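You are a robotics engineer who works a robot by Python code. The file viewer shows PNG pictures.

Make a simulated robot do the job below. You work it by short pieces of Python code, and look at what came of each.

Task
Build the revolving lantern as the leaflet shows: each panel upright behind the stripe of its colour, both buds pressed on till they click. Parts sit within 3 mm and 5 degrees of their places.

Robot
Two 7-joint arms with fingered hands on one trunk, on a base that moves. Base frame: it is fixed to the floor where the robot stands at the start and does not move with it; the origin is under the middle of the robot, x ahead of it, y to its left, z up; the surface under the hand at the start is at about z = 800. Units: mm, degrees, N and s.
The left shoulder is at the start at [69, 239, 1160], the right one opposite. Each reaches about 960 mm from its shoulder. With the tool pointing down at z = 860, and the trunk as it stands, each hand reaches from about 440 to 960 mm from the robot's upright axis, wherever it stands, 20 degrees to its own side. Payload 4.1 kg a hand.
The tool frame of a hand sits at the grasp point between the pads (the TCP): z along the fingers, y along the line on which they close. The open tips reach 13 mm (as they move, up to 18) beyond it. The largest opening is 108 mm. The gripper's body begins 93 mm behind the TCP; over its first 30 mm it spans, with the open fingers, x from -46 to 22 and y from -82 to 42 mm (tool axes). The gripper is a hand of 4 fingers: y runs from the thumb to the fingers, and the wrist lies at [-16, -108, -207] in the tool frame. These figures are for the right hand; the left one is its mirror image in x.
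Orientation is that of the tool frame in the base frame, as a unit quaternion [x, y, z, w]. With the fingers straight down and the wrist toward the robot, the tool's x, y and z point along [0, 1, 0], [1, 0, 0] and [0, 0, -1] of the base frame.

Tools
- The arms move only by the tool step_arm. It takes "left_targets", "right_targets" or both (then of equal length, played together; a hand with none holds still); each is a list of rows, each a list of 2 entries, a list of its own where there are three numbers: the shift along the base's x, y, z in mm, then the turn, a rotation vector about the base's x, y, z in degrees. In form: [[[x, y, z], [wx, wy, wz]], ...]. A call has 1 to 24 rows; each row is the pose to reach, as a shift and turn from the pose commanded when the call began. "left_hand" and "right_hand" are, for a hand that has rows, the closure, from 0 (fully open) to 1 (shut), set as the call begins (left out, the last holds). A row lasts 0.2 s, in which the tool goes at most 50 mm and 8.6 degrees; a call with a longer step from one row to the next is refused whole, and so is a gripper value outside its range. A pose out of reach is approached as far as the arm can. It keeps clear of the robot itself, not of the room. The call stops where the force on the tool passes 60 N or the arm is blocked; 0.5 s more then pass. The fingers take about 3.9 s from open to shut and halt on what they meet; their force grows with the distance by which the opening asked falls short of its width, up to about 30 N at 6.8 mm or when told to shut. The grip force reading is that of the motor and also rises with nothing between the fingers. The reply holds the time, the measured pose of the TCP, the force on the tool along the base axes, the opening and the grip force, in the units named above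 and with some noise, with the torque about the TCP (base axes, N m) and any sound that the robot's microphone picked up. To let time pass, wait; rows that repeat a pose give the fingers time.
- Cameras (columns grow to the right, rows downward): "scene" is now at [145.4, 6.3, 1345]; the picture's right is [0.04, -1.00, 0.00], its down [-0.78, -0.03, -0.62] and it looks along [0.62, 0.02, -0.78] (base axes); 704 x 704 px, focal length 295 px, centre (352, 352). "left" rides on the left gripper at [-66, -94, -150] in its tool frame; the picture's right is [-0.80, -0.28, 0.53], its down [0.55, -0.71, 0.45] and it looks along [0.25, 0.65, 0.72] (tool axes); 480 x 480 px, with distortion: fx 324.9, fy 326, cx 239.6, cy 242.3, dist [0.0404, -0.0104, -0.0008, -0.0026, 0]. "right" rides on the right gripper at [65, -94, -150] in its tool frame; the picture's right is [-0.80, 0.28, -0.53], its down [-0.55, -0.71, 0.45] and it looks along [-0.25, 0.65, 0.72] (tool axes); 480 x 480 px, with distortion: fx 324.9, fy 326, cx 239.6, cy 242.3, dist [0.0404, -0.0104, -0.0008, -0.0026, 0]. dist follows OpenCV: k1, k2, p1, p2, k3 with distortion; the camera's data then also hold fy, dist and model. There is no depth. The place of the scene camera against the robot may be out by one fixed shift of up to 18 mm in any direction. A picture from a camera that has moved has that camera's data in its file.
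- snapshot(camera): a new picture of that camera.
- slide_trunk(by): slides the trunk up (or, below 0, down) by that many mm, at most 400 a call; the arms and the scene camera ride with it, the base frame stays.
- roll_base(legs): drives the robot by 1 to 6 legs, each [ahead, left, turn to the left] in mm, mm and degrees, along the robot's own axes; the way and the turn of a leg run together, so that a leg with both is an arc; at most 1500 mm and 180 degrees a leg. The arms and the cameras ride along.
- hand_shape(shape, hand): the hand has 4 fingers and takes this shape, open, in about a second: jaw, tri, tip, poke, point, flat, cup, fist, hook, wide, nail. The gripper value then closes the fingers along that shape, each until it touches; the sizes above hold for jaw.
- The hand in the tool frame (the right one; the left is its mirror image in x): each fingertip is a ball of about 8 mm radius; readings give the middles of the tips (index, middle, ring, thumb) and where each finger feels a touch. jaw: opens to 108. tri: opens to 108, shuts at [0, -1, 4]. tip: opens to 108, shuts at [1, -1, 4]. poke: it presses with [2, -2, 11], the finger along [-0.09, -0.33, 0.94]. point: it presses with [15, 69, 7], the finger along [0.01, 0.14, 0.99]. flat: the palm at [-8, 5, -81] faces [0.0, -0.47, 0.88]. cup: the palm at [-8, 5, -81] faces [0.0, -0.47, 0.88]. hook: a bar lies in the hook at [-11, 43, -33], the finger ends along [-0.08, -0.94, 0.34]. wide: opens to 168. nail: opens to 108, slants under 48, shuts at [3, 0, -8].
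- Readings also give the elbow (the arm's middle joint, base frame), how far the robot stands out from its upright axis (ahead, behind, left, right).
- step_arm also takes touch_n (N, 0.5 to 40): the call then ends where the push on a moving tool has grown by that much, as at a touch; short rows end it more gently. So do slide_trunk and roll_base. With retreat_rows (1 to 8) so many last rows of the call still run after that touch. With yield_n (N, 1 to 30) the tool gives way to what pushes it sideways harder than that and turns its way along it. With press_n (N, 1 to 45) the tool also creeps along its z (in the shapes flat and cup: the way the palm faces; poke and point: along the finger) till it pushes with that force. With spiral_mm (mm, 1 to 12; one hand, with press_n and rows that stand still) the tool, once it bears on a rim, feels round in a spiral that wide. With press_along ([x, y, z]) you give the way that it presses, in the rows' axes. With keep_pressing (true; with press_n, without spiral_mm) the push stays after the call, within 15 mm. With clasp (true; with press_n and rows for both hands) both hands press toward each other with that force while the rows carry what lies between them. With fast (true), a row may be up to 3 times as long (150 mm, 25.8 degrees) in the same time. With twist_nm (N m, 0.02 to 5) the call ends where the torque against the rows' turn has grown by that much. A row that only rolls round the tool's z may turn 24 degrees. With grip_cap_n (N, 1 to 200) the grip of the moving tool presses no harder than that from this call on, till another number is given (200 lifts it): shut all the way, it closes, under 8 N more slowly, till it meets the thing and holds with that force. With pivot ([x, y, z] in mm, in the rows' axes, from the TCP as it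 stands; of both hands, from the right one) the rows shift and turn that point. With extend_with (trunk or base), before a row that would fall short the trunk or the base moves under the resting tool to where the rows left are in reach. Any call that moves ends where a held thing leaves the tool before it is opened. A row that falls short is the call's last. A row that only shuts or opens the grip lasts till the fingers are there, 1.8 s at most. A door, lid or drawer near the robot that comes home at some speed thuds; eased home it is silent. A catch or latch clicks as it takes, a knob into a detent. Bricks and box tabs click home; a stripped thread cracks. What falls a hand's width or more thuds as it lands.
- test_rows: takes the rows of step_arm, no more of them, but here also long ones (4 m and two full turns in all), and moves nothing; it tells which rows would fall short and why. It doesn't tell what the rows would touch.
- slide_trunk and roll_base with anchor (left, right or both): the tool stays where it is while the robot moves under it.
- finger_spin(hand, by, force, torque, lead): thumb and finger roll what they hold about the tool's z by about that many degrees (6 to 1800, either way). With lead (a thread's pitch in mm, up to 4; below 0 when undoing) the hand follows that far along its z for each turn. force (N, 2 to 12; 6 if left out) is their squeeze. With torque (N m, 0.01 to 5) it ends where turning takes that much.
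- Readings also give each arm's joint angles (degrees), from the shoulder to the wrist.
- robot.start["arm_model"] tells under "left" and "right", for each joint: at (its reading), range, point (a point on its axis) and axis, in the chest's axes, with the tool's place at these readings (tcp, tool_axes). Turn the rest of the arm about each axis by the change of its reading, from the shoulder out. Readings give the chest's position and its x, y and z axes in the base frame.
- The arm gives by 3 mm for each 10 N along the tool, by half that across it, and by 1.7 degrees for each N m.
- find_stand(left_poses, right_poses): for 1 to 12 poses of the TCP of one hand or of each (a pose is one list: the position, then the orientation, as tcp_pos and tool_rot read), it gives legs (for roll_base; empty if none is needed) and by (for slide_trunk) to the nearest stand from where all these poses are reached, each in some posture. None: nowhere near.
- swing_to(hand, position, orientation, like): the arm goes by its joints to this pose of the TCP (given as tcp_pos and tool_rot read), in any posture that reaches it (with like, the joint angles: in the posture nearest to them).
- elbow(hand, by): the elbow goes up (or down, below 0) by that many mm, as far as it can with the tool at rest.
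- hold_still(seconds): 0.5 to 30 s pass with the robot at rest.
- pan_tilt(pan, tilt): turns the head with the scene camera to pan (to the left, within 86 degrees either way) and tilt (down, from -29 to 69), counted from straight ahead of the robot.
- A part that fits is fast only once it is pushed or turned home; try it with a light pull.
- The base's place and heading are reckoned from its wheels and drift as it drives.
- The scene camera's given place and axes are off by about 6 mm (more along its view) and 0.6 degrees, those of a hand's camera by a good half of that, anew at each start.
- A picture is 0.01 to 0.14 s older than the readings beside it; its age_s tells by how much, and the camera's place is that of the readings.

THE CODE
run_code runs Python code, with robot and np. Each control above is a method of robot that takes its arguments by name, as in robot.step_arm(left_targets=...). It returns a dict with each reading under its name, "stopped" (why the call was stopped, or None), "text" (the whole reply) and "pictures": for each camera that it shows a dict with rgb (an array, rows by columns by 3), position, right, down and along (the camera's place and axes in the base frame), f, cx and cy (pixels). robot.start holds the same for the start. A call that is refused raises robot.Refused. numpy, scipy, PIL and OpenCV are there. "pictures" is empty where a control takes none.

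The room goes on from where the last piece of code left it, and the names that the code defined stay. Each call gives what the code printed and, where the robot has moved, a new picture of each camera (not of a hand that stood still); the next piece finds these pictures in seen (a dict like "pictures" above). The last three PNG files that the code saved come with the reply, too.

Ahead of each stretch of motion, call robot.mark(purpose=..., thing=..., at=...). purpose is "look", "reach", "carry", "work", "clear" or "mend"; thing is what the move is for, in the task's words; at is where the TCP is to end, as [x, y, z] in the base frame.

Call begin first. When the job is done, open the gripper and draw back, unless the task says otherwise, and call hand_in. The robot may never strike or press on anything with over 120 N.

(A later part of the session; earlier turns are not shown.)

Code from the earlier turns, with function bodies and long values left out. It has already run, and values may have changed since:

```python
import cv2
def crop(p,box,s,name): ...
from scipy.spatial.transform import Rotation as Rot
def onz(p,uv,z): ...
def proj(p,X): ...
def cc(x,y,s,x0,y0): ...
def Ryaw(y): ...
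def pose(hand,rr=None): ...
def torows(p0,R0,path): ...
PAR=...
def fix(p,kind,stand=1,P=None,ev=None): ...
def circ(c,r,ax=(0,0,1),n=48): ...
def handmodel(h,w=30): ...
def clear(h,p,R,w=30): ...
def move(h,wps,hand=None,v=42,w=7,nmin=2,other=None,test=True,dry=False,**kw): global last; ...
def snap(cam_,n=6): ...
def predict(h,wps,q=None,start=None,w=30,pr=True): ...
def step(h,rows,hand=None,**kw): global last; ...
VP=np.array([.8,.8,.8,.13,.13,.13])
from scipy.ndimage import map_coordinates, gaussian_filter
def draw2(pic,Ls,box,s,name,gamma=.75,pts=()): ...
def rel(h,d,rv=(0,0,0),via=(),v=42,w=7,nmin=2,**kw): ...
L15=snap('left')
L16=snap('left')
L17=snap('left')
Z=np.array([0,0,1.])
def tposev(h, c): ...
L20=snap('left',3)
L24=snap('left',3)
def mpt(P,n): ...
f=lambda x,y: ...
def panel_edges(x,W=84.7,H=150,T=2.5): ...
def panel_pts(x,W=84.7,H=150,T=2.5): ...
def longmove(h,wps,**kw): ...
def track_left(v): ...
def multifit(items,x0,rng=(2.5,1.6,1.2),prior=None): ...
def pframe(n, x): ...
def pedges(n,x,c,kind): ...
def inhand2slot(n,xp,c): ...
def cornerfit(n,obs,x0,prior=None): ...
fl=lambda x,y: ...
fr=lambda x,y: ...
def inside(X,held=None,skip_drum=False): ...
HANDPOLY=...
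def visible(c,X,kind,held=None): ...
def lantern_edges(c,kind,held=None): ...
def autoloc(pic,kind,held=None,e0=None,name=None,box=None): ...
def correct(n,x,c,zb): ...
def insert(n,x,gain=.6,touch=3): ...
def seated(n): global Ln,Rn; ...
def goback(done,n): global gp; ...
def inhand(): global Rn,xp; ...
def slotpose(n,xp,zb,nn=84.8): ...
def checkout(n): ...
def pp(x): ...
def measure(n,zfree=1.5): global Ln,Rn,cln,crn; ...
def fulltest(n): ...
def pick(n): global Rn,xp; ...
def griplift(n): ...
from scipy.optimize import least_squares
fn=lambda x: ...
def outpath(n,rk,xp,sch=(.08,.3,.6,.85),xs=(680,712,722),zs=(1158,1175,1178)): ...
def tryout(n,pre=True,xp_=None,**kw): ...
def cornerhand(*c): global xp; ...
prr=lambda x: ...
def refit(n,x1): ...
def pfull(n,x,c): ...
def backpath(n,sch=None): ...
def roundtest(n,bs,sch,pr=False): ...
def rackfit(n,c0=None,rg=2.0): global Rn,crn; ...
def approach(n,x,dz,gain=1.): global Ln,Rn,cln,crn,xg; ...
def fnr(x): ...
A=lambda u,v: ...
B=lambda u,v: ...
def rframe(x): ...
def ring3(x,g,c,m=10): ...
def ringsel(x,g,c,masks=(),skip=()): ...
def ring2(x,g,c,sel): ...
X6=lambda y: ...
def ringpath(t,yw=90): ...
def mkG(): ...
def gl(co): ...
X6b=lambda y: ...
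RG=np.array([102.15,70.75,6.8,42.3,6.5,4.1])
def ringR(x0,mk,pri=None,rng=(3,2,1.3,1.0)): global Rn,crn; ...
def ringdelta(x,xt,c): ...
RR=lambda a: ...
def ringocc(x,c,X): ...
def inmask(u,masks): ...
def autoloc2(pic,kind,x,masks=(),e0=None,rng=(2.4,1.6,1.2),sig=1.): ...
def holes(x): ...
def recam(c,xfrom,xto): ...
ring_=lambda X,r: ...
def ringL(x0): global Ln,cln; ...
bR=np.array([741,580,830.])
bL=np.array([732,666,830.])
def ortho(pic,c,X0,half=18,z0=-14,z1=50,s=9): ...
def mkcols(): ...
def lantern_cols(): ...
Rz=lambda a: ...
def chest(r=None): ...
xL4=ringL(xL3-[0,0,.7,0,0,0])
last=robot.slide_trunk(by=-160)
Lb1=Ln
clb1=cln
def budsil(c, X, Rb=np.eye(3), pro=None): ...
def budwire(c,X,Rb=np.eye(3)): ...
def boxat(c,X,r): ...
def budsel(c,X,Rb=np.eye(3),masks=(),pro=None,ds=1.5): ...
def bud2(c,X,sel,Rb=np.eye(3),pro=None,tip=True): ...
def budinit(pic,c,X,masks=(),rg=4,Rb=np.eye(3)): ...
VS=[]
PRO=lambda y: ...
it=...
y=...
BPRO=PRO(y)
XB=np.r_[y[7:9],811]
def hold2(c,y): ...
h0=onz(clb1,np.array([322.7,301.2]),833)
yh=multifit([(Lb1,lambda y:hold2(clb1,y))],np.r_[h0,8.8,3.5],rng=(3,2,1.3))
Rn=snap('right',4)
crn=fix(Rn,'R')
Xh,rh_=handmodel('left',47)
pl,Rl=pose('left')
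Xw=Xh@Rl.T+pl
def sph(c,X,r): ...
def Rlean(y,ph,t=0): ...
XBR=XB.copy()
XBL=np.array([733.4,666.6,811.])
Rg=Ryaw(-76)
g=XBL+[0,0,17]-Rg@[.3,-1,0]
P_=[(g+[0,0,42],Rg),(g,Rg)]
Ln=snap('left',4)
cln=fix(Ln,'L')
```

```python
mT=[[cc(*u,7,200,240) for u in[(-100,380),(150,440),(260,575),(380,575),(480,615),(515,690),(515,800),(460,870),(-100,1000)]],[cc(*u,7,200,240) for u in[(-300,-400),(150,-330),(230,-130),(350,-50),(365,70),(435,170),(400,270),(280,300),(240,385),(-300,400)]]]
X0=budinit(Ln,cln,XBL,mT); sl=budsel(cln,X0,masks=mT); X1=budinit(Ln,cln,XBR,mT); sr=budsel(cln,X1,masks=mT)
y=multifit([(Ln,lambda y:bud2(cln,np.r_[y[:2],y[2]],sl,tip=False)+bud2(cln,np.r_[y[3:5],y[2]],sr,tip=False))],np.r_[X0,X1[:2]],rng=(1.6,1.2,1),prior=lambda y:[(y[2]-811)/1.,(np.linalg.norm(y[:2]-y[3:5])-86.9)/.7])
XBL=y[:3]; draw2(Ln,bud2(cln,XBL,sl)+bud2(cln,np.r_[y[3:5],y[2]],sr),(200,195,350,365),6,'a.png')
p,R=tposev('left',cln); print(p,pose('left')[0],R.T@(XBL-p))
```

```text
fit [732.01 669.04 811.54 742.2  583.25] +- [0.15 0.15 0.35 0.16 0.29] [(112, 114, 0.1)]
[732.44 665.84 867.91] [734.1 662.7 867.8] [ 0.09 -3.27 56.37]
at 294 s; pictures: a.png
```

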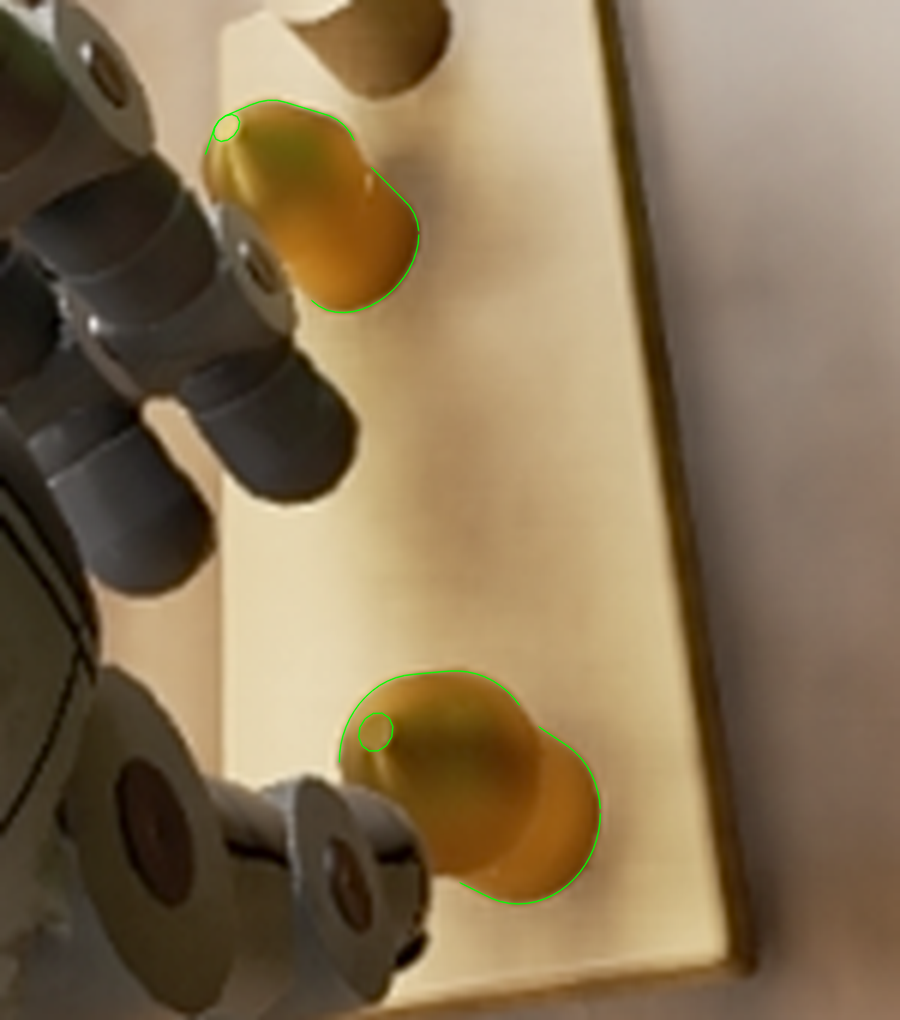

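```python
d=XBL-R@[.3,-.8,16.6]-p; print(d)
rel('left',d,via=[([d[0],d[1],-12],[0,0,0])],v=12,touch_n=2.5)
Ln=snap('left',4); cln=fix(Ln,'L'); p,R=tposev('left',cln); Xg=p+R@[.3,-.8,16.6]
X0=budinit(Ln,cln,Xg,mT,rg=3); sl=budsel(cln,X0,masks=mT)
y=multifit([(Ln,lambda y:bud2(cln,y,sl,tip=False))],X0,rng=(1.6,1.2,1),prior=lambda y:[(y[2]-Xg[2])/.6]); print(R.T@(y-p))
draw2(Ln,bud2(cln,y,sl),(190,230,320,380),7,'a.png')
```

```text
[ -0.6    2.35 -39.77]
left t 296.6 stop None [733.3 664.3 826.9] ypr [-76.11  -0.11  -0.01] F [-0.2, -0.6, -0.1] T [0.0, 0.02, 0.02] w 28.2 gf 0.0 q [ 54.  63. -68.  60. 128. -60. -82.] tips [[-9.3, 22.0, 5.1], [10.1, 22.2, 3.1], [27.2, -8.0, -59.3], [1.0, -23.5, 3.3]]
   > left joints allow a turn about the tool's z of: [30.0, -40.0]
fit [731.79 668.5  811.17] +- [0.2  0.21 0.4 ] [(48, 50, 0.18)]
[-0.68 -1.89 15.86]
at 297 s; pictures: scene, left, a.png
```

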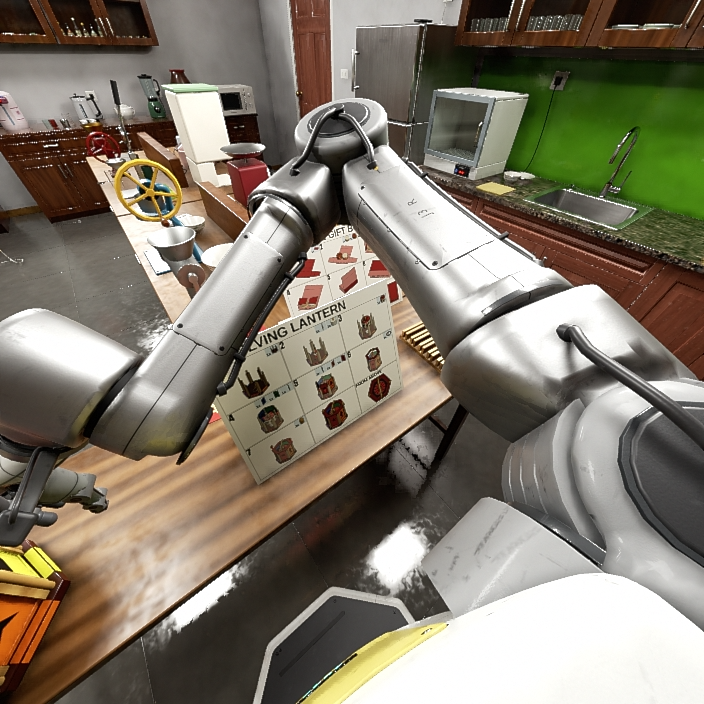

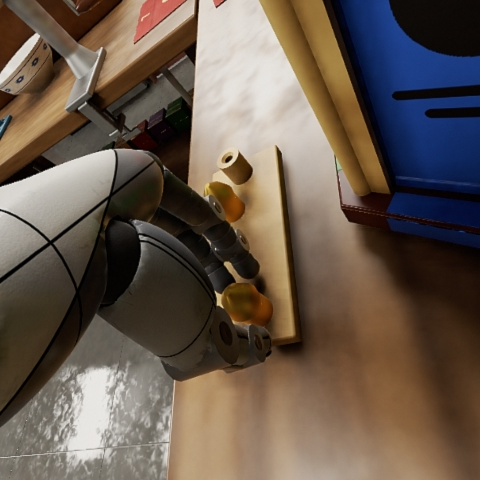

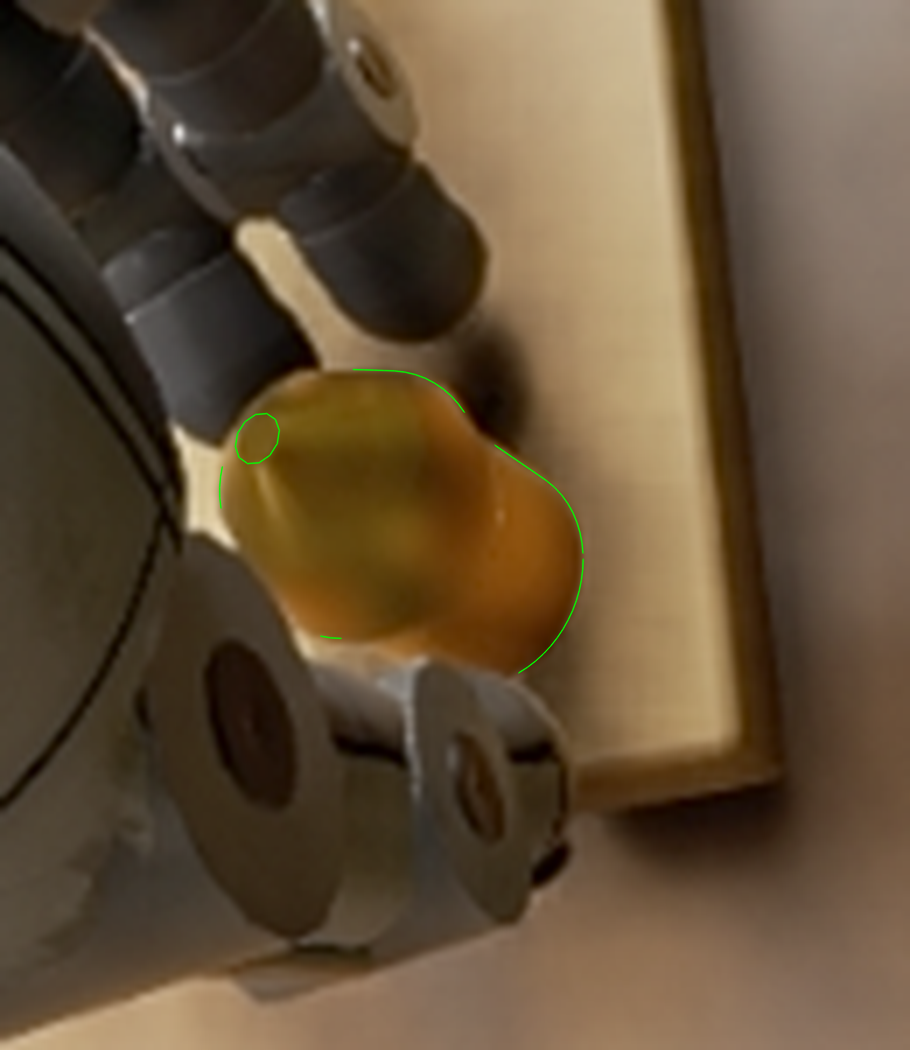

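```python
step('left',[[0,0,0]],hand=1.0,grip_cap_n=20)
Ln=snap('left',4); cln=fix(Ln,'L'); p,R=tposev('left',cln); y=p+R@[0,-1.5,16.2]
draw2(Ln,bud2(cln,y,budsel(cln,y)),(190,230,320,380),7,'a.png')
```

```text
left t 298.3 stop None [732.2 665.1 828.7] ypr [-76.11   0.     0.  ] F [1.2, -0.5, -0.2] T [0.02, -0.01, 0.01] w 8.1 gf 13.8 q [ 54.  63. -68.  60. 128. -60. -82.] tips [[-9.8, 11.5, 4.9], [8.6, 11.7, 4.5], [27.3, -6.7, -64.9], [0.3, -13.8, 3.1]]
   > left_mean force: [0.04, -0.11, 0.25]
   > left_touch: [[-7.1, 7.9, 3.7], [5.2, 8.4, 2.8], -, [0.4, -9.0, 2.3]]
   > right_mean force: [-0.01, -0.11, 0.05]
   > left joints allow a turn about the tool's z of: [30.0, -40.0]
at 298 s; pictures: scene, left, a.png
```

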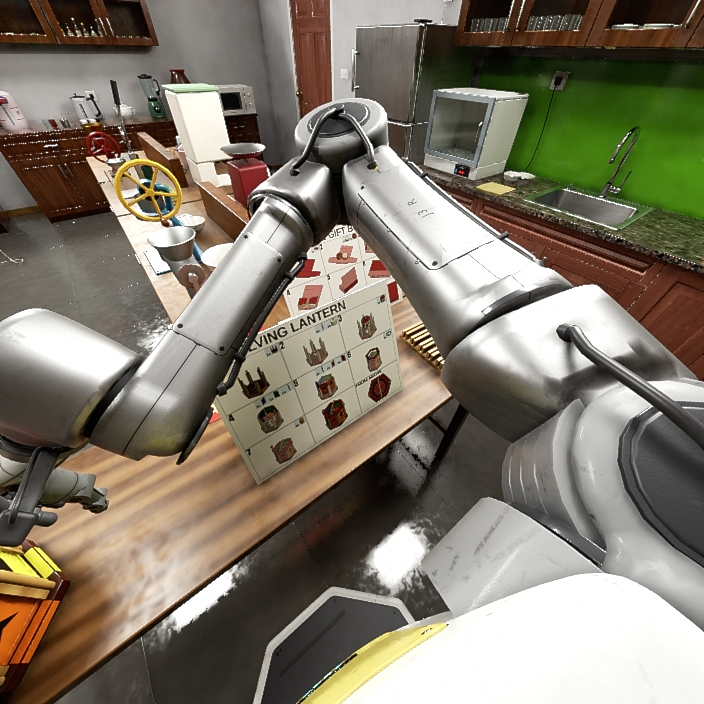

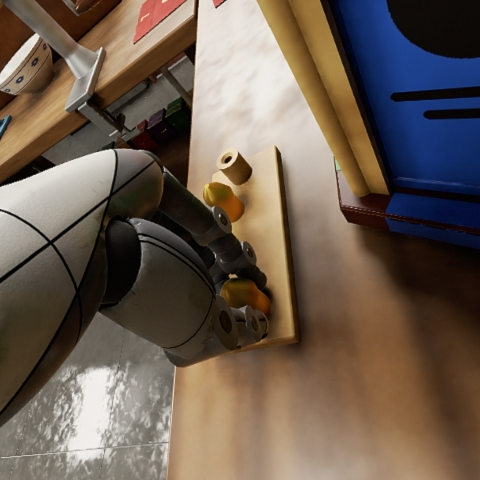

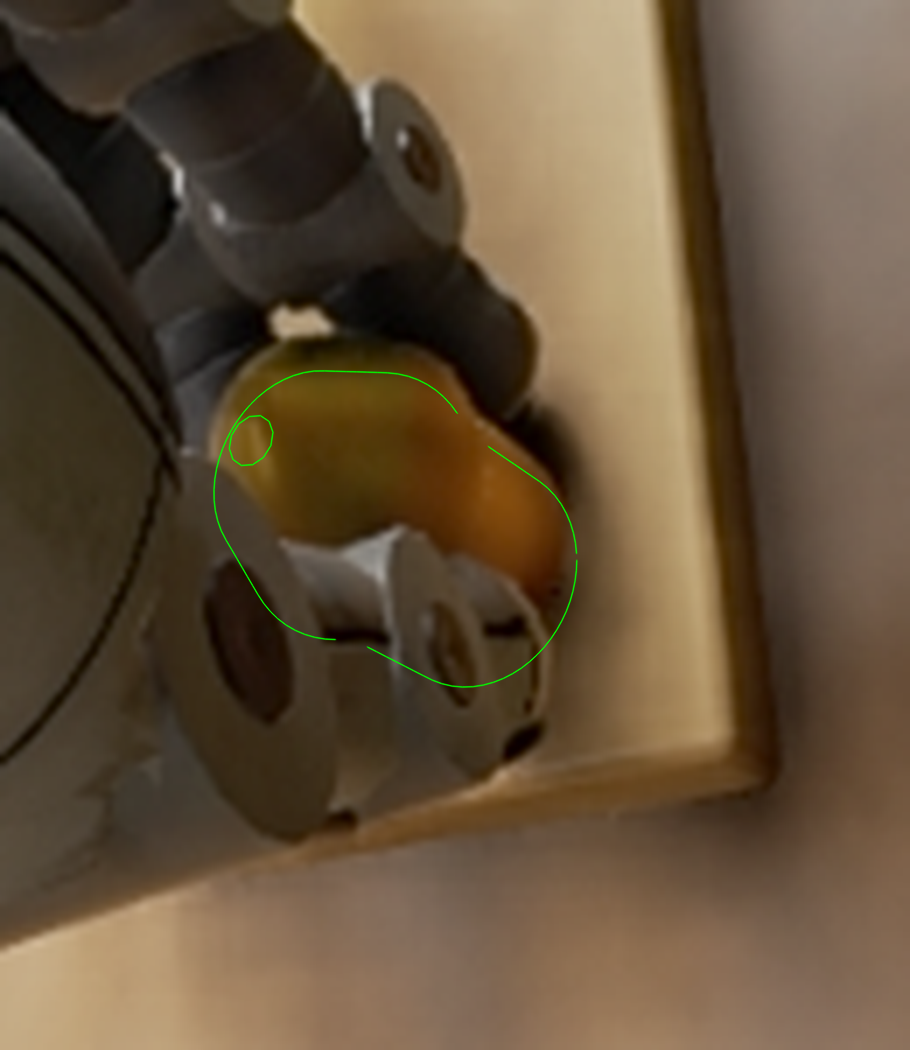

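```python
mG=[[cc(*u,7,190,230) for u in[(-100,100),(150,330),(190,435),(235,455),(295,525),(345,530),(400,508),(450,540),(510,560),(560,610),(570,760),(300,880),(-100,900)]]]
RV=lambda a,b_:Rot.from_rotvec(np.radians([a,b_,0])).as_matrix()
def budhand(x0,pri=(.7,4)):
    # x: bottom centre in the tool frame, and tilt about the tool's x and y
    global Ln,cln
    Ln=snap('left',6); cln=fix(Ln,'L'); p,R=tposev('left',cln); F_=np.diag([1,-1,-1.])
    W=lambda x:(p+R@x[:3],R@RV(*x[3:5])@F_); x=np.array(x0,float)
    for rng in((3,2.2),(1.5,1.1)):
        sel=budsel(cln,*W(x),masks=mG)
        x=multifit([(Ln,lambda x:bud2(cln,W(x)[0],sel,W(x)[1],tip=False))],x,rng=rng,prior=lambda x:np.r_[(x[2]-x0[2])/pri[0],(x[3:5]-x0[3:5])/pri[1]])
    draw2(Ln,bud2(cln,W(x)[0],sel,W(x)[1]),(205,260,285,335),12,'a.png',gamma=.6); print('axis at grip',(x[:3]+RV(*x[3:5])@[0,0,-12.5])); return x
xb=budhand(np.array([-.3,.5,16,0,0.]))
```

```text
fit [-0.72 -0.04 14.05  1.2   2.04] +- [0.5  0.92 1.73 1.29 0.66] [(49, 52, 0.17)]
fit [-1.34 -1.25 11.95  0.02  2.76] +- [0.39 0.72 1.3  0.98 0.49] [(52, 54, 0.14)]
axis at grip [-1.94 -1.25 -0.54]
at 298 s; pictures: a.png
```

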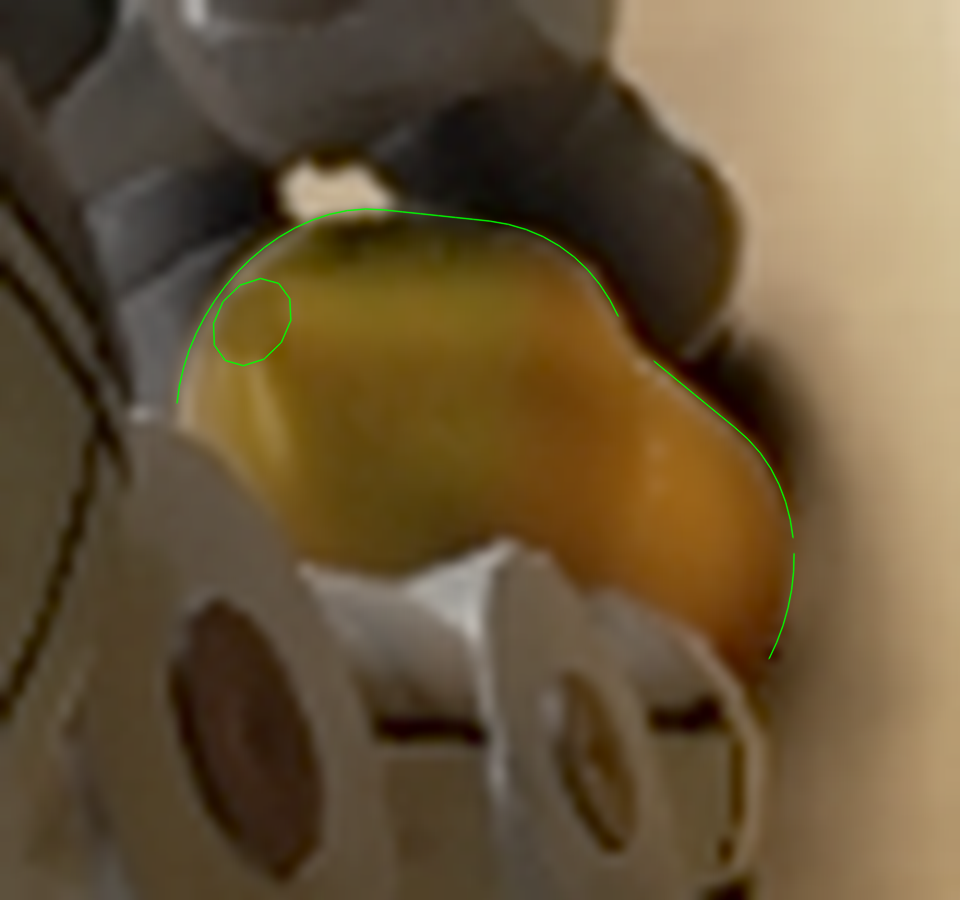

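```python
xb=np.array([-.4,.5,15.3,1.5,1.6]); Rg=Ryaw(-50); Pn=mpt(PAR,'OYp'); g=Pn+[0,0,5]-Rg@xb[:3]; p0,R0=pose('left')
P_=[(p0+[0,0,60],R0),(p0+[-8,-8,195],Ryaw(-75)),(np.array([670,606,1072.]),Ryaw(-69)),(np.array([570,512,1066.]),Ryaw(-54)),(g+[0,0,20],Rg),(g,Rg)]
predict('left',P_+[(g-[0,0,25],Rg)],w=10); print(robot.test_rows(left_targets=torows(p0,R0,P_+[(g-[0,0,25],Rg)]))['text'].split('\n')[0])
Rpre=snap('right',6)
robot.mark(purpose="carry",thing="first bud",at=(g-[0,0,16]).round().tolist())
move('left',P_,v=32)
Ln=snap('left',6); Rn=snap('right',6); cln=fix(Ln,'L'); crn=fix(Rn,'R')
crop(Rn,boxat(crn,Pn+[0,0,15],45),10,'a.png'); draw2(Ln,ring2(xL4,RG,cln,ringsel(xL4,RG,cln)),(150,150,480,480),3,'b.png')
```

```text
pred [732. 665. 889.] [ 58.  68. -68.  66. 128. -62. -77.] elbow [ 402.  762. 1218.] arm 101 hand 49 leaflet 514
  pred [ 724.  657. 1024.] [ 67.  78. -68.  78. 129. -67. -65.] elbow [ 375.  785. 1290.] arm 147 hand 48 leaflet 523
  pred [ 670.  606. 1072.] [ 71.  88. -70. 101. 125. -56. -46.] elbow [ 322.  812. 1332.] arm 236 hand 51 leaflet 511
  pred [ 570.  512. 1066.] [ 71.  98. -76. 136.  91. -38.   6.] elbow [ 268.  829. 1353.] arm 194 hand 20 leaflet 433
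  pred [ 537.  483. 1038.] [ 65.  97. -79. 144.  67. -36.  28.] elbow [ 270.  832. 1338.] arm 166 hand 27 leaflet 419
  pred [ 537.  483. 1018.] [ 63.  95. -80. 143.  62. -35.  30.] elbow [ 275.  832. 1328.] arm 146 hand 8 leaflet 414
  pred [537. 483. 993.] [ 59.  93. -81. 142.  56. -33.  33.] elbow [ 282.  832. 1313.] arm 121 hand -7 leaflet 409
every row is in reach
left t 303.1 stop None [ 537.4  482.6 1016.2] ypr [-49.76  -0.07  -0.15] F [1.3, 0.2, 0.2] T [0.01, 0.0, -0.01] w 6.7 gf 14.2 q [ 64.  95. -81. 144.  61. -35.  31.] tips [[-9.8, 11.5, 4.9], [9.1, 11.0, 3.8], [27.2, -3.6, -71.2], [0.3, -13.8, 3.1]]
   > left_touch: [[-7.3, 9.6, 3.4], [5.0, 7.6, 5.1], -, [0.2, -8.1, 3.2]]
   > left joints allow a turn about the tool's z of: [210.0, 0.0]
at 303 s; pictures: scene, left, a.png, b.png
```

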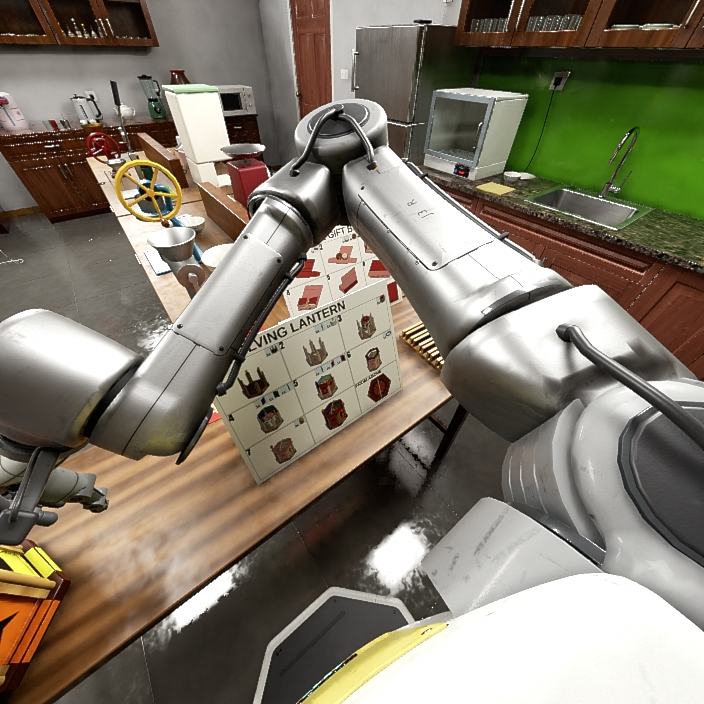

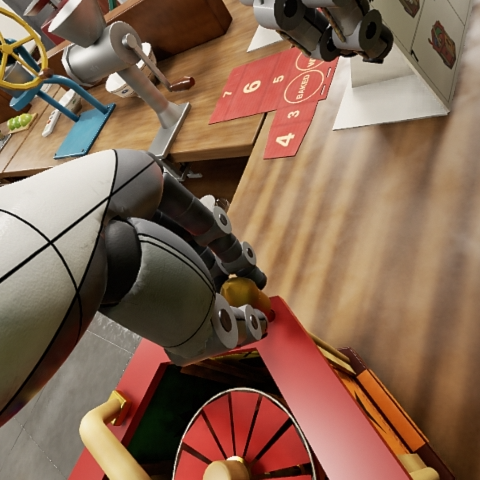

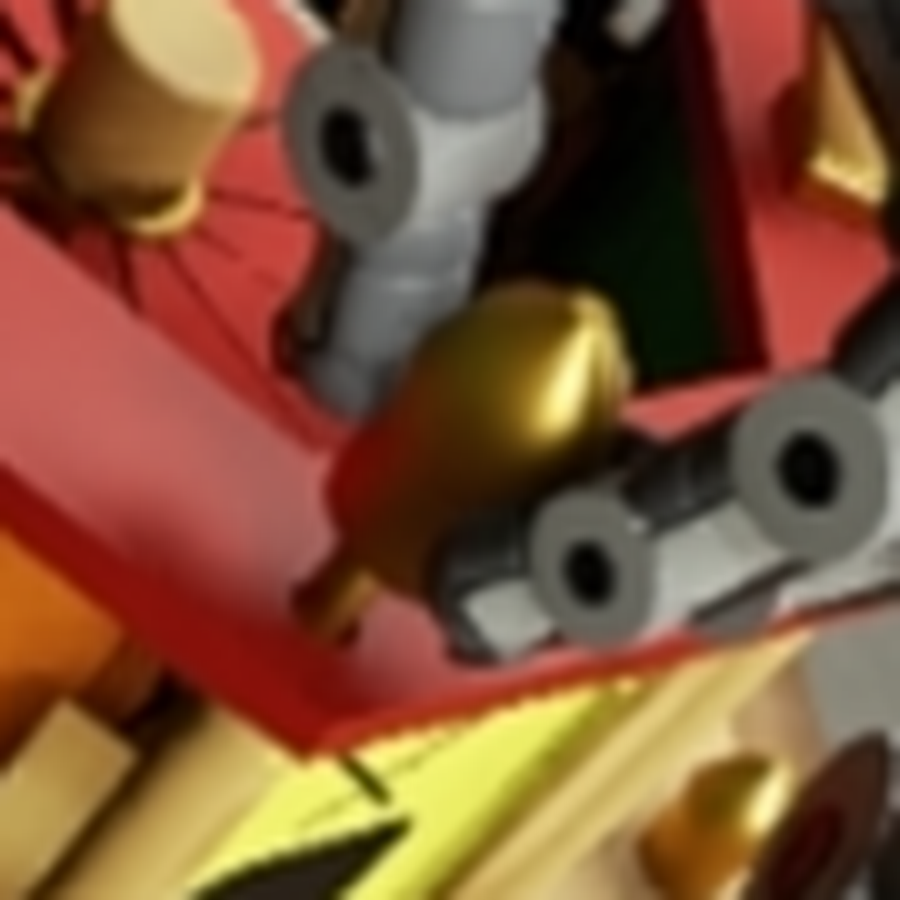

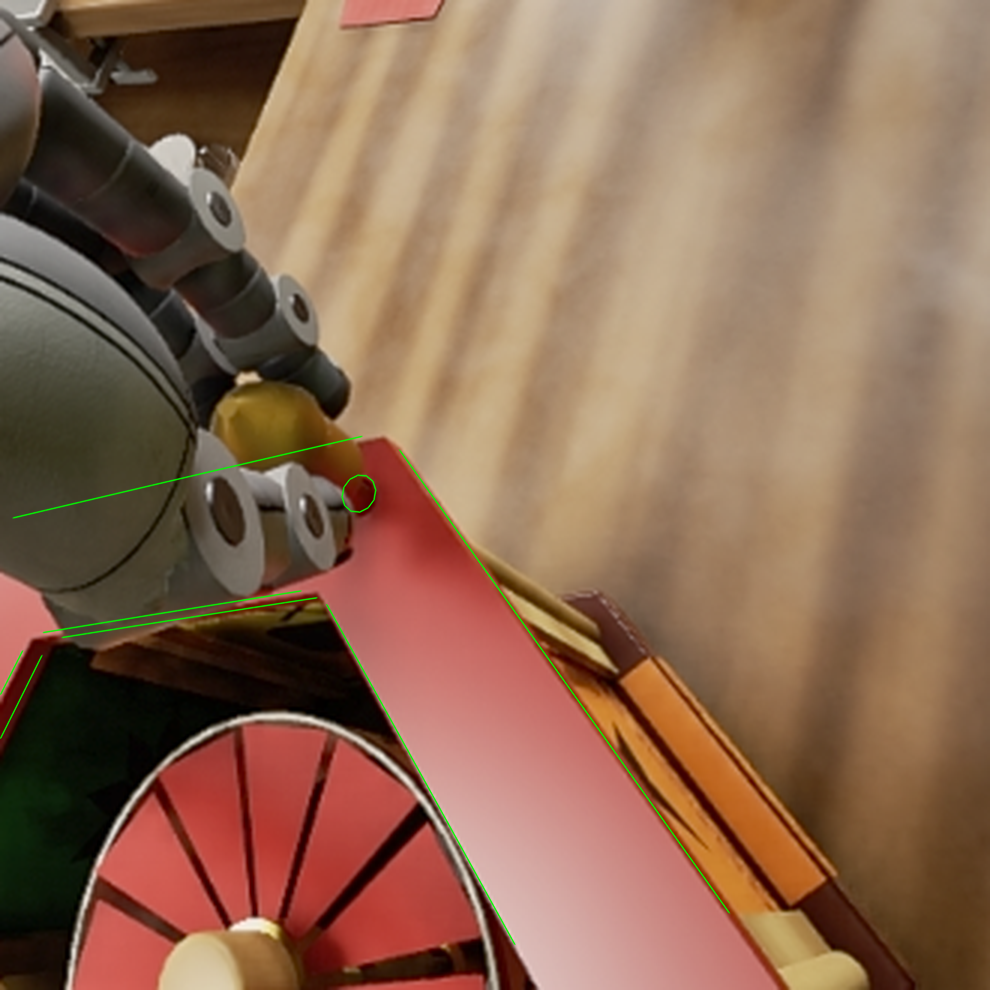

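```python
XR=xL4.copy(); XR[3:5]=0
def ringloc(pic,kind,masks,skip=(24,25,26,27),rng=(3,2,1.4,1.1)):
    c=fix(pic,kind); sel=ringsel(XR,RG,c,masks,skip); E3=ring3(XR,RG,c)
    sel=[(i,j[((E3[i][j]-c['position'])@c['along'])>.6*np.linalg.norm(E3[i][j]-c['position'],axis=1)]) for i,j in sel]; E=[E3[i][j] for i,j in sel if len(j)>=2 and i%2==0]
    fn=lambda e:[proj(fix(pic,kind,ev=e),x_) for x_ in E]
    e=multifit([(pic,fn)],np.zeros(6),rng=rng,prior=lambda e:e/VP/1.5); return fix(pic,kind,ev=e),fn(e)
_r3=ring3
def ring3(x,g,c,m=22): return _r3(x,g,c,m)
mLh=[[(-10,140),(170,145),(235,200),(275,275),(277,320),(262,345),(175,372),(100,345),(-10,440)]]
def handmask(c,h,w):
    Xh,rh_=handmodel(h,w); p_,R_=pose(h); return [sph(c,X,r+3) for X,r in zip(Xh@R_.T+p_,rh_) if r>5 and (X-c['position'])@c['along']>.55*np.linalg.norm(X-c['position'])]
mRh=[HANDPOLY]+handmask(crn,'left',10)+[sph(crn,pose('left')[0],22)]
cln,El=ringloc(Ln,'L',mLh); crn,Er=ringloc(Rn,'R',mRh)
draw2(Ln,El,(150,150,480,480),3,'a.png'); draw2(Rn,Er,(105,30,305,220),5,'b.png')
def pin2(c,X,z0=988,z1=995):
    v=c['position']-X; v[2]=0; v/=np.linalg.norm(v); w=np.cross(Z,v); return [proj(c,np.linspace([*X[:2],z0],[*X[:2],z1],7)+s*3.2*w) for s in(1,-1)]
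p,R=tposev('left',cln); Xb=p+R@xb[:3]; print(Xb-Pn)
draw2(Rn,Er+pin2(crn,Pn)+bud2(crn,Xb,budsel(crn,Xb)),boxat(crn,Pn+[0,0,15],30),15,'c.png',gamma=.6); print(boxat(crn,Pn+[0,0,15],30))
```

```text
fit [ 0.04 -1.74  0.28 -0.18 -0.02  0.13] +- [0.51 0.68 0.73 0.19 0.12 0.08] [(63, 68, 0.11)]
fit [-0.74 -1.64 -0.73 -0.22  0.21 -0.1 ] +- [0.7  0.4  0.5  0.07 0.09 0.07] [(118, 126, 0.1)]
[0.69 0.22 4.89]
(201, 138, 261, 198)
at 303 s; pictures: a.png, b.png, c.png
```

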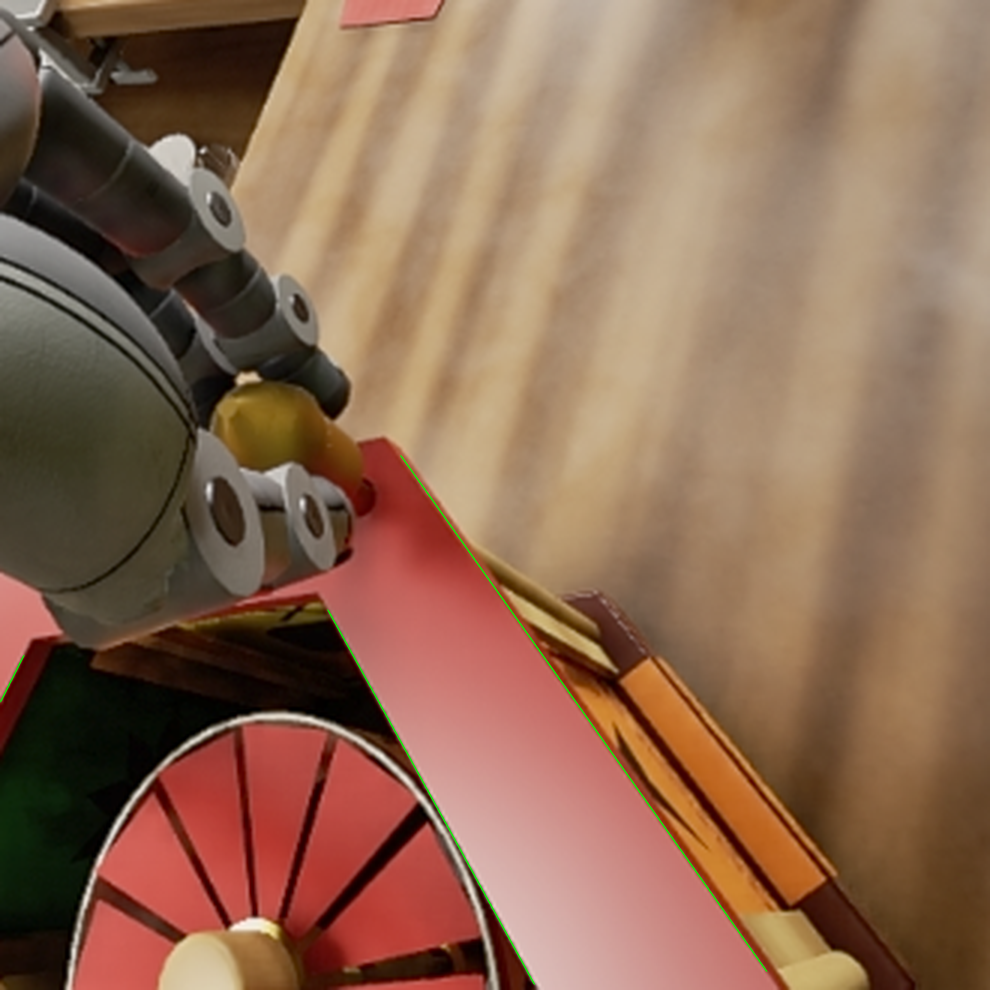

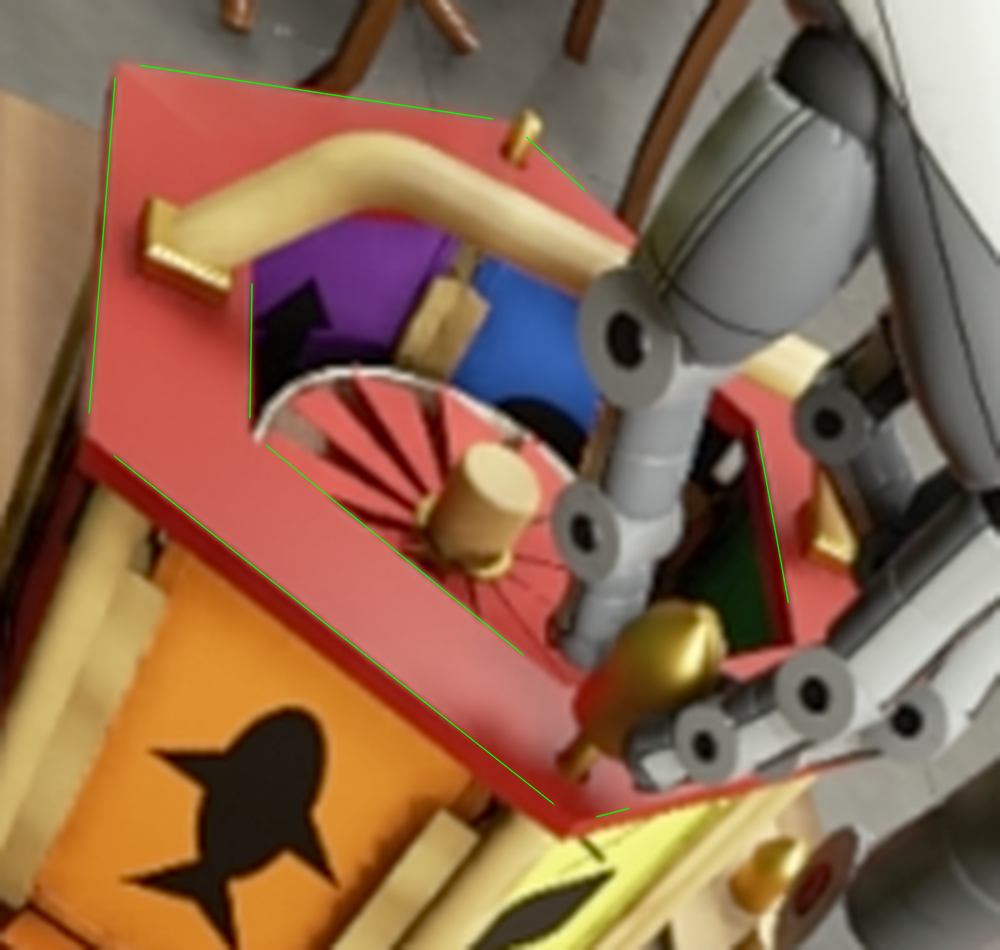

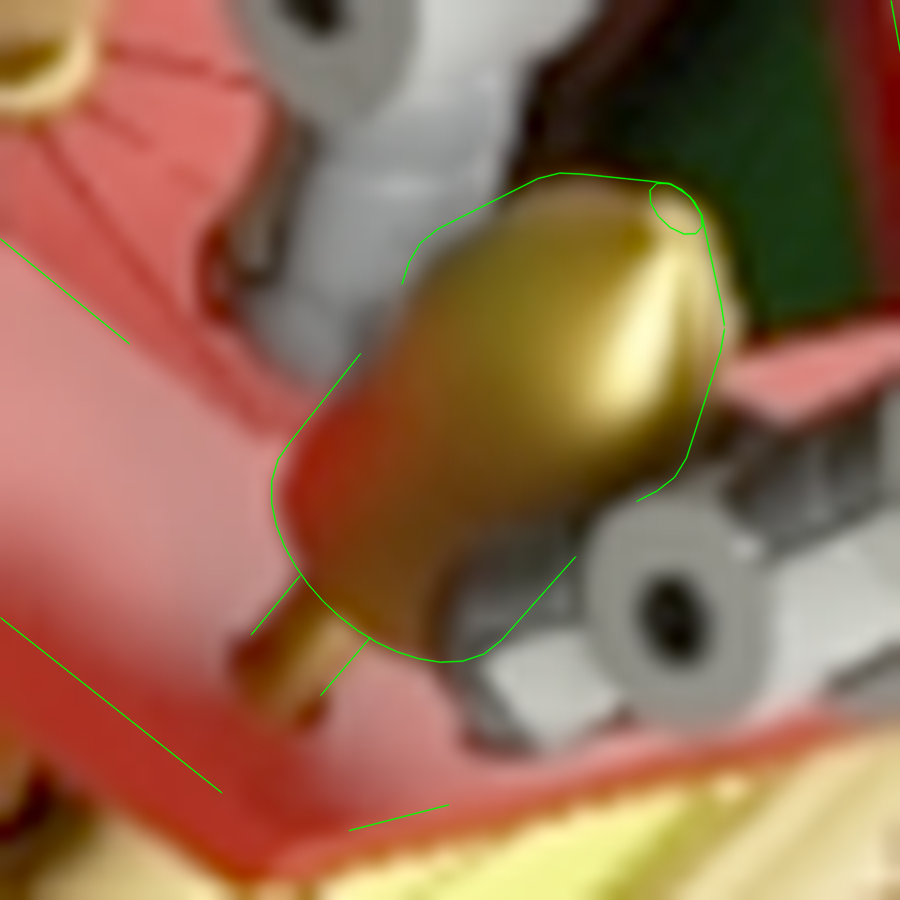

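```python
def ringedges(c,masks,ds=2.5,N=480):
    b,Rr=rframe(XR); out=[]; hb=RG[3]
    bar_=proj(c,np.concatenate([np.linspace(a,b_,40) for a,b_ in[([-92,0,0],[-55,0,hb]),([-55,0,hb],[55,0,hb]),([55,0,hb],[92,0,0])]])@Rr.T+b); rpx=c['f']*12/np.linalg.norm(c['position']-b)+2
    for k in range(6):
        a=np.radians(60*k); nn=np.array([np.cos(a),np.sin(a),0]); tt=np.array([-np.sin(a),np.cos(a),0])
        for A_ in RG[:2]:
            w=A_/np.sqrt(3)-1.5; X=(A_*nn+np.linspace(-w,w,int(2*w/ds))[:,None]*tt)@Rr.T+b; u=proj(c,X); v=X-c['position']
            ok=(u.min(1)>4)&(u.max(1)<N-5)&~inmask(u,masks)&(v@c['along']>.6*np.linalg.norm(v,axis=1))&(np.linalg.norm(u[:,None]-bar_[None],axis=2).min(1)>rpx); idx=np.where(ok)[0]
            out+=[X[run] for run in np.split(idx,np.where(np.diff(idx)>1)[0]+1) if len(run)>=2]
    return out
mLh=[[(-10,140),(170,145),(235,200),(270,275),(270.5,300),(270,320),(268,337),(260,342),(225,349),(205,356),(175,368),(165,366),(160,345),(100,325),(-10,440)]]
def budfit(pin,x0,mR,mRb,mLb=None,pinR=True):
    global crn,cln
    Pn=mpt(PAR,pin); mLb=mG if mLb is None else mLb
    EL=ringedges(fix(Ln,'L'),mLh); ER=ringedges(fix(Rn,'R'),mR,4)
    eL=multifit([(Ln,lambda e:[proj(fix(Ln,'L',ev=e),X) for X in EL])],np.zeros(6),rng=(4,2.5,1.5,1.1),prior=lambda e:e/VP/1.5)
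    eR=multifit([(Rn,lambda e:[proj(fix(Rn,'R',ev=e),X) for X in ER]+(pin2(fix(Rn,'R',ev=e),Pn,988,993) if pinR else []))],np.zeros(6),rng=(3,2,1.4,1.1),prior=lambda e:e/VP/1.5)
    cln=fix(Ln,'L',ev=eL); crn=fix(Rn,'R',ev=eR); x=np.array(x0,float)
    for rng in((2.5,1.8),(1.4,1.1)):
        sl=budsel(cln,Pn+x[:3],RV(*x[3:5]),mLb); sr=budsel(crn,Pn+x[:3],RV(*x[3:5]),mRb,ds=1)
        x=multifit([(Ln,lambda x:bud2(cln,Pn+x[:3],sl,RV(*x[3:5]),tip=False)),(Rn,lambda x:bud2(crn,Pn+x[:3],sr,RV(*x[3:5]),tip=False))],x,rng=rng)
    b,Rr=rframe(XR); hole=lambda c:[proj(c,np.r_[circ(np.r_[Pn[:2],XR[2]],4.2,Z,24)])]
    draw2(Ln,bud2(cln,Pn+x[:3],sl,RV(*x[3:5]))+[proj(cln,X) for X in EL]+hole(cln),(205,260,305,360),9,'a.png',gamma=.6)
    draw2(Rn,bud2(crn,Pn+x[:3],sr,RV(*x[3:5]))+[proj(crn,X) for X in ER]+pin2(crn,Pn),boxat(crn,Pn+[0,0,15],30),15,'b.png',gamma=.6)
    p,R=tposev('left',cln); print('in hand',R.T@(Pn+x[:3]-p),np.degrees(R.T@RV(*x[3:5])@Z)[:2]); return x
mRb=[[cc(*u,15,201,138) for u in[(420,700),(420,520),(600,470),(700,400),(740,350),(900,350),(900,800)]]]
xq=budfit('OYp',[1,0,4.9,0,0],mRh,mRb)
```

```text
fit [ 4.11  2.81  5.28  0.54 -0.88  0.72] +- [0.33 0.56 0.43 0.16 0.08 0.07] [(116, 125, 0.17)]
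fit [-0.67 -1.76 -0.45 -0.22  0.21 -0.13] +- [0.46 0.33 0.45 0.06 0.07 0.06] [(137, 149, 0.1)]
fit [0.71 0.7  4.66 2.36 1.02] +- [0.17 0.14 0.11 0.42 0.49] [(43, 55, 0.43), (61, 63, 0.29)]
fit [0.82 0.67 4.6  2.15 1.12] +- [0.17 0.13 0.1  0.41 0.51] [(38, 55, 0.32), (57, 60, 0.23)]
in hand [-1.99 -1.67 10.19] [0.36 3.34]
at 303 s; pictures: a.png, b.png
```

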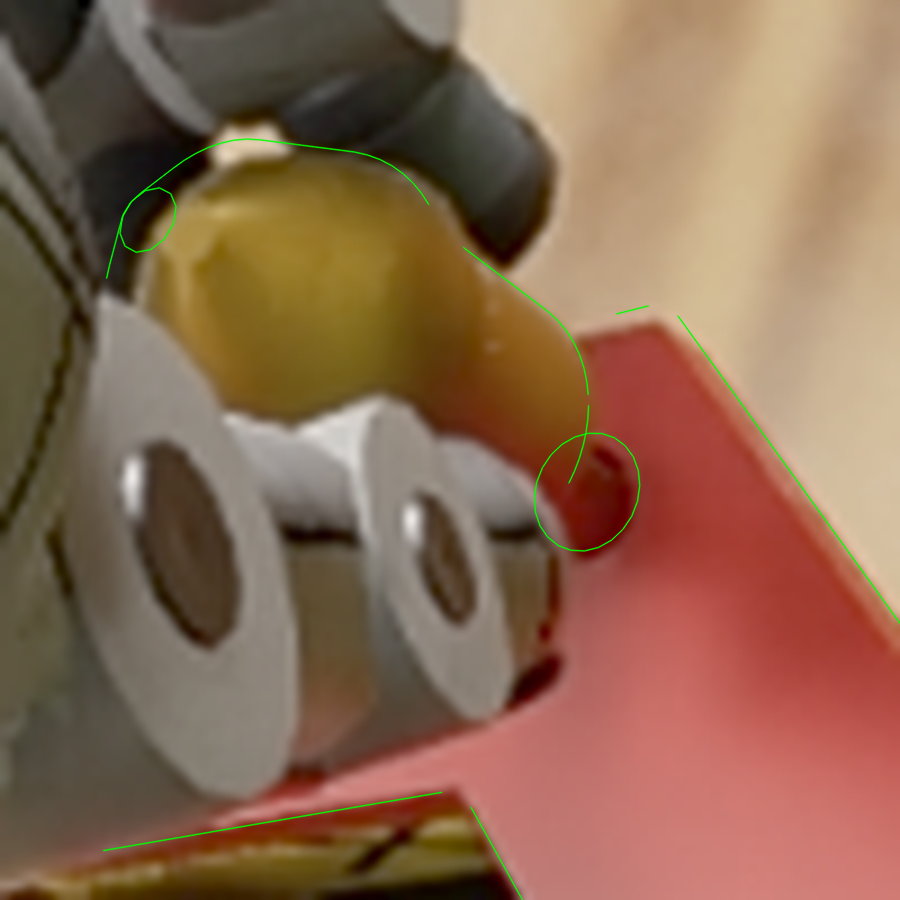

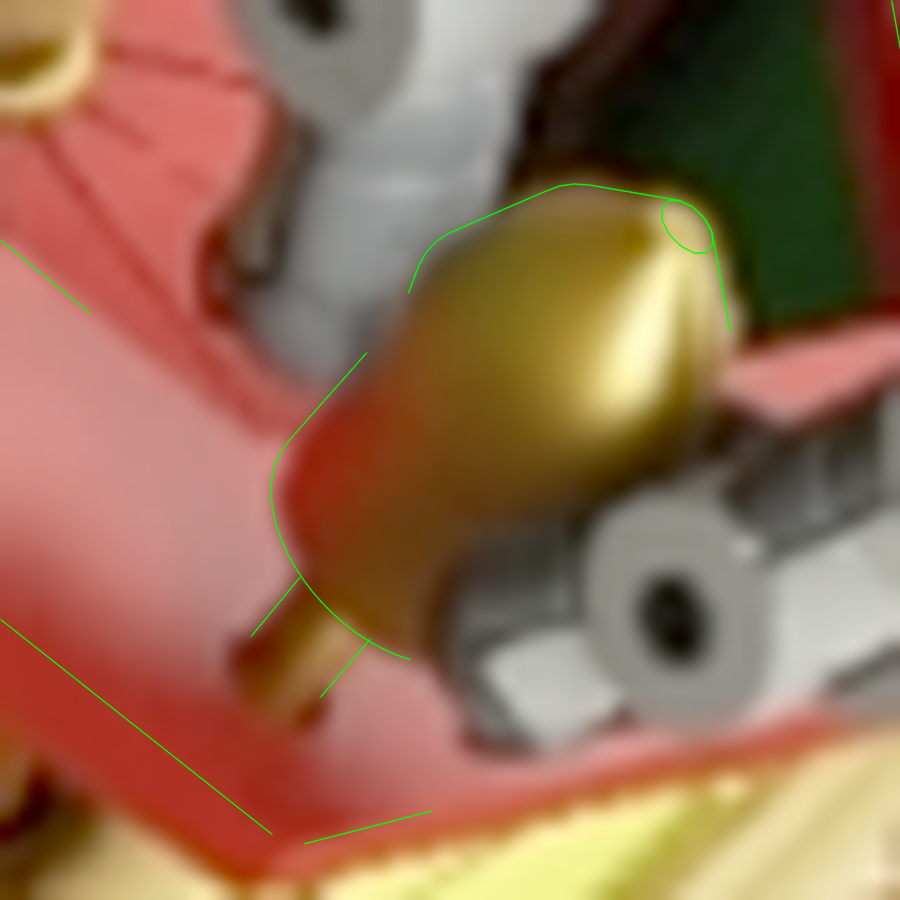

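```python
def cornerloc(pic,kind,obs):
    b,Rr=rframe(XR); P3=lambda ang,A_:b+Rr@(A_*2/np.sqrt(3)*np.array([np.cos(np.radians(ang)),np.sin(np.radians(ang)),0]))
    s=least_squares(lambda e:np.r_[np.concatenate([proj(fix(pic,kind,ev=e),P3(a,RG[i]))-u for a,i,u in obs])/.4,e/VP/1.5],np.zeros(6)); print('corner e',s.x,s.fun[:2*len(obs)]); return s.x
def budfit(pin,x0,mR,mRb,eL0,mLb=None,pinR=True):
    global crn,cln,eLl
    Pn=mpt(PAR,pin); mLb=mG if mLb is None else mLb
    EL=ringedges(fix(Ln,'L',ev=eL0),mLh); ER=ringedges(fix(Rn,'R'),mR,4)
    eL=multifit([(Ln,lambda e:[proj(fix(Ln,'L',ev=e),X) for X in EL])],eL0,rng=(1.8,1.4,1.1),prior=lambda e:e/VP/1.2); eLl=eL
    eR=multifit([(Rn,lambda e:[proj(fix(Rn,'R',ev=e),X) for X in ER]+(pin2(fix(Rn,'R',ev=e),Pn,988,993) if pinR else []))],np.zeros(6),rng=(3,2,1.4,1.1),prior=lambda e:e/VP/1.5)
    cln=fix(Ln,'L',ev=eL); crn=fix(Rn,'R',ev=eR); x=np.array(x0,float)
    for rng in((2.5,1.8),(1.4,1.1)):
        sl=budsel(cln,Pn+x[:3],RV(*x[3:5]),mLb); sr=budsel(crn,Pn+x[:3],RV(*x[3:5]),mRb,ds=1)
        x=multifit([(Ln,lambda x:bud2(cln,Pn+x[:3],sl,RV(*x[3:5]),tip=False)),(Rn,lambda x:bud2(crn,Pn+x[:3],sr,RV(*x[3:5]),tip=False))],x,rng=rng)
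    hole=lambda c:[proj(c,np.r_[circ(np.r_[Pn[:2],XR[2]],4.2,Z,24)])]
    draw2(Ln,bud2(cln,Pn+x[:3],sl,RV(*x[3:5]))+[proj(cln,X) for X in EL]+hole(cln),(205,260,305,360),9,'a.png',gamma=.6)
    draw2(Rn,bud2(crn,Pn+x[:3],sr,RV(*x[3:5]))+[proj(crn,X) for X in ER]+pin2(crn,Pn),boxat(crn,Pn+[0,0,15],30),15,'b.png',gamma=.6)
    p,R=tposev('left',cln); print('in hand',R.T@(Pn+x[:3]-p),np.degrees(R.T@RV(*x[3:5])@Z)[:2]); return x
e0=cornerloc(Ln,'L',[(-90,0,cc(658,320,9,205,260)),(-90,1,cc(457,790,9,205,260)),(-30,1,cc(52,632,3,150,150))])
xq=budfit('OYp',[1,0,4.9,0,0],mRh,mRb,e0)
```

```text
corner e [ 1.29 -3.25 -7.42 -0.14 -0.57  0.2 ] [ 2.22  0.86  3.26 -2.83 -6.    1.63]
fit [-0.35 -1.42 -1.01 -0.02  0.16  0.17] +- [0.29 0.4  0.37 0.11 0.07 0.05] [(110, 129, 0.07)]
fit [-0.67 -1.76 -0.45 -0.22  0.21 -0.13] +- [0.46 0.33 0.45 0.06 0.07 0.06] [(137, 149, 0.1)]
fit [ 0.33 -0.18  5.59  2.48 -0.39] +- [0.12 0.11 0.09 0.34 0.35] [(51, 52, 0.22), (60, 63, 0.23)]
fit [ 0.4  -0.18  5.51  2.44 -0.35] +- [0.11 0.11 0.08 0.34 0.34] [(52, 54, 0.23), (58, 62, 0.19)]
in hand [-0.29  1.3  15.55] [-1.89  1.74]
at 303 s; pictures: a.png, b.png
```

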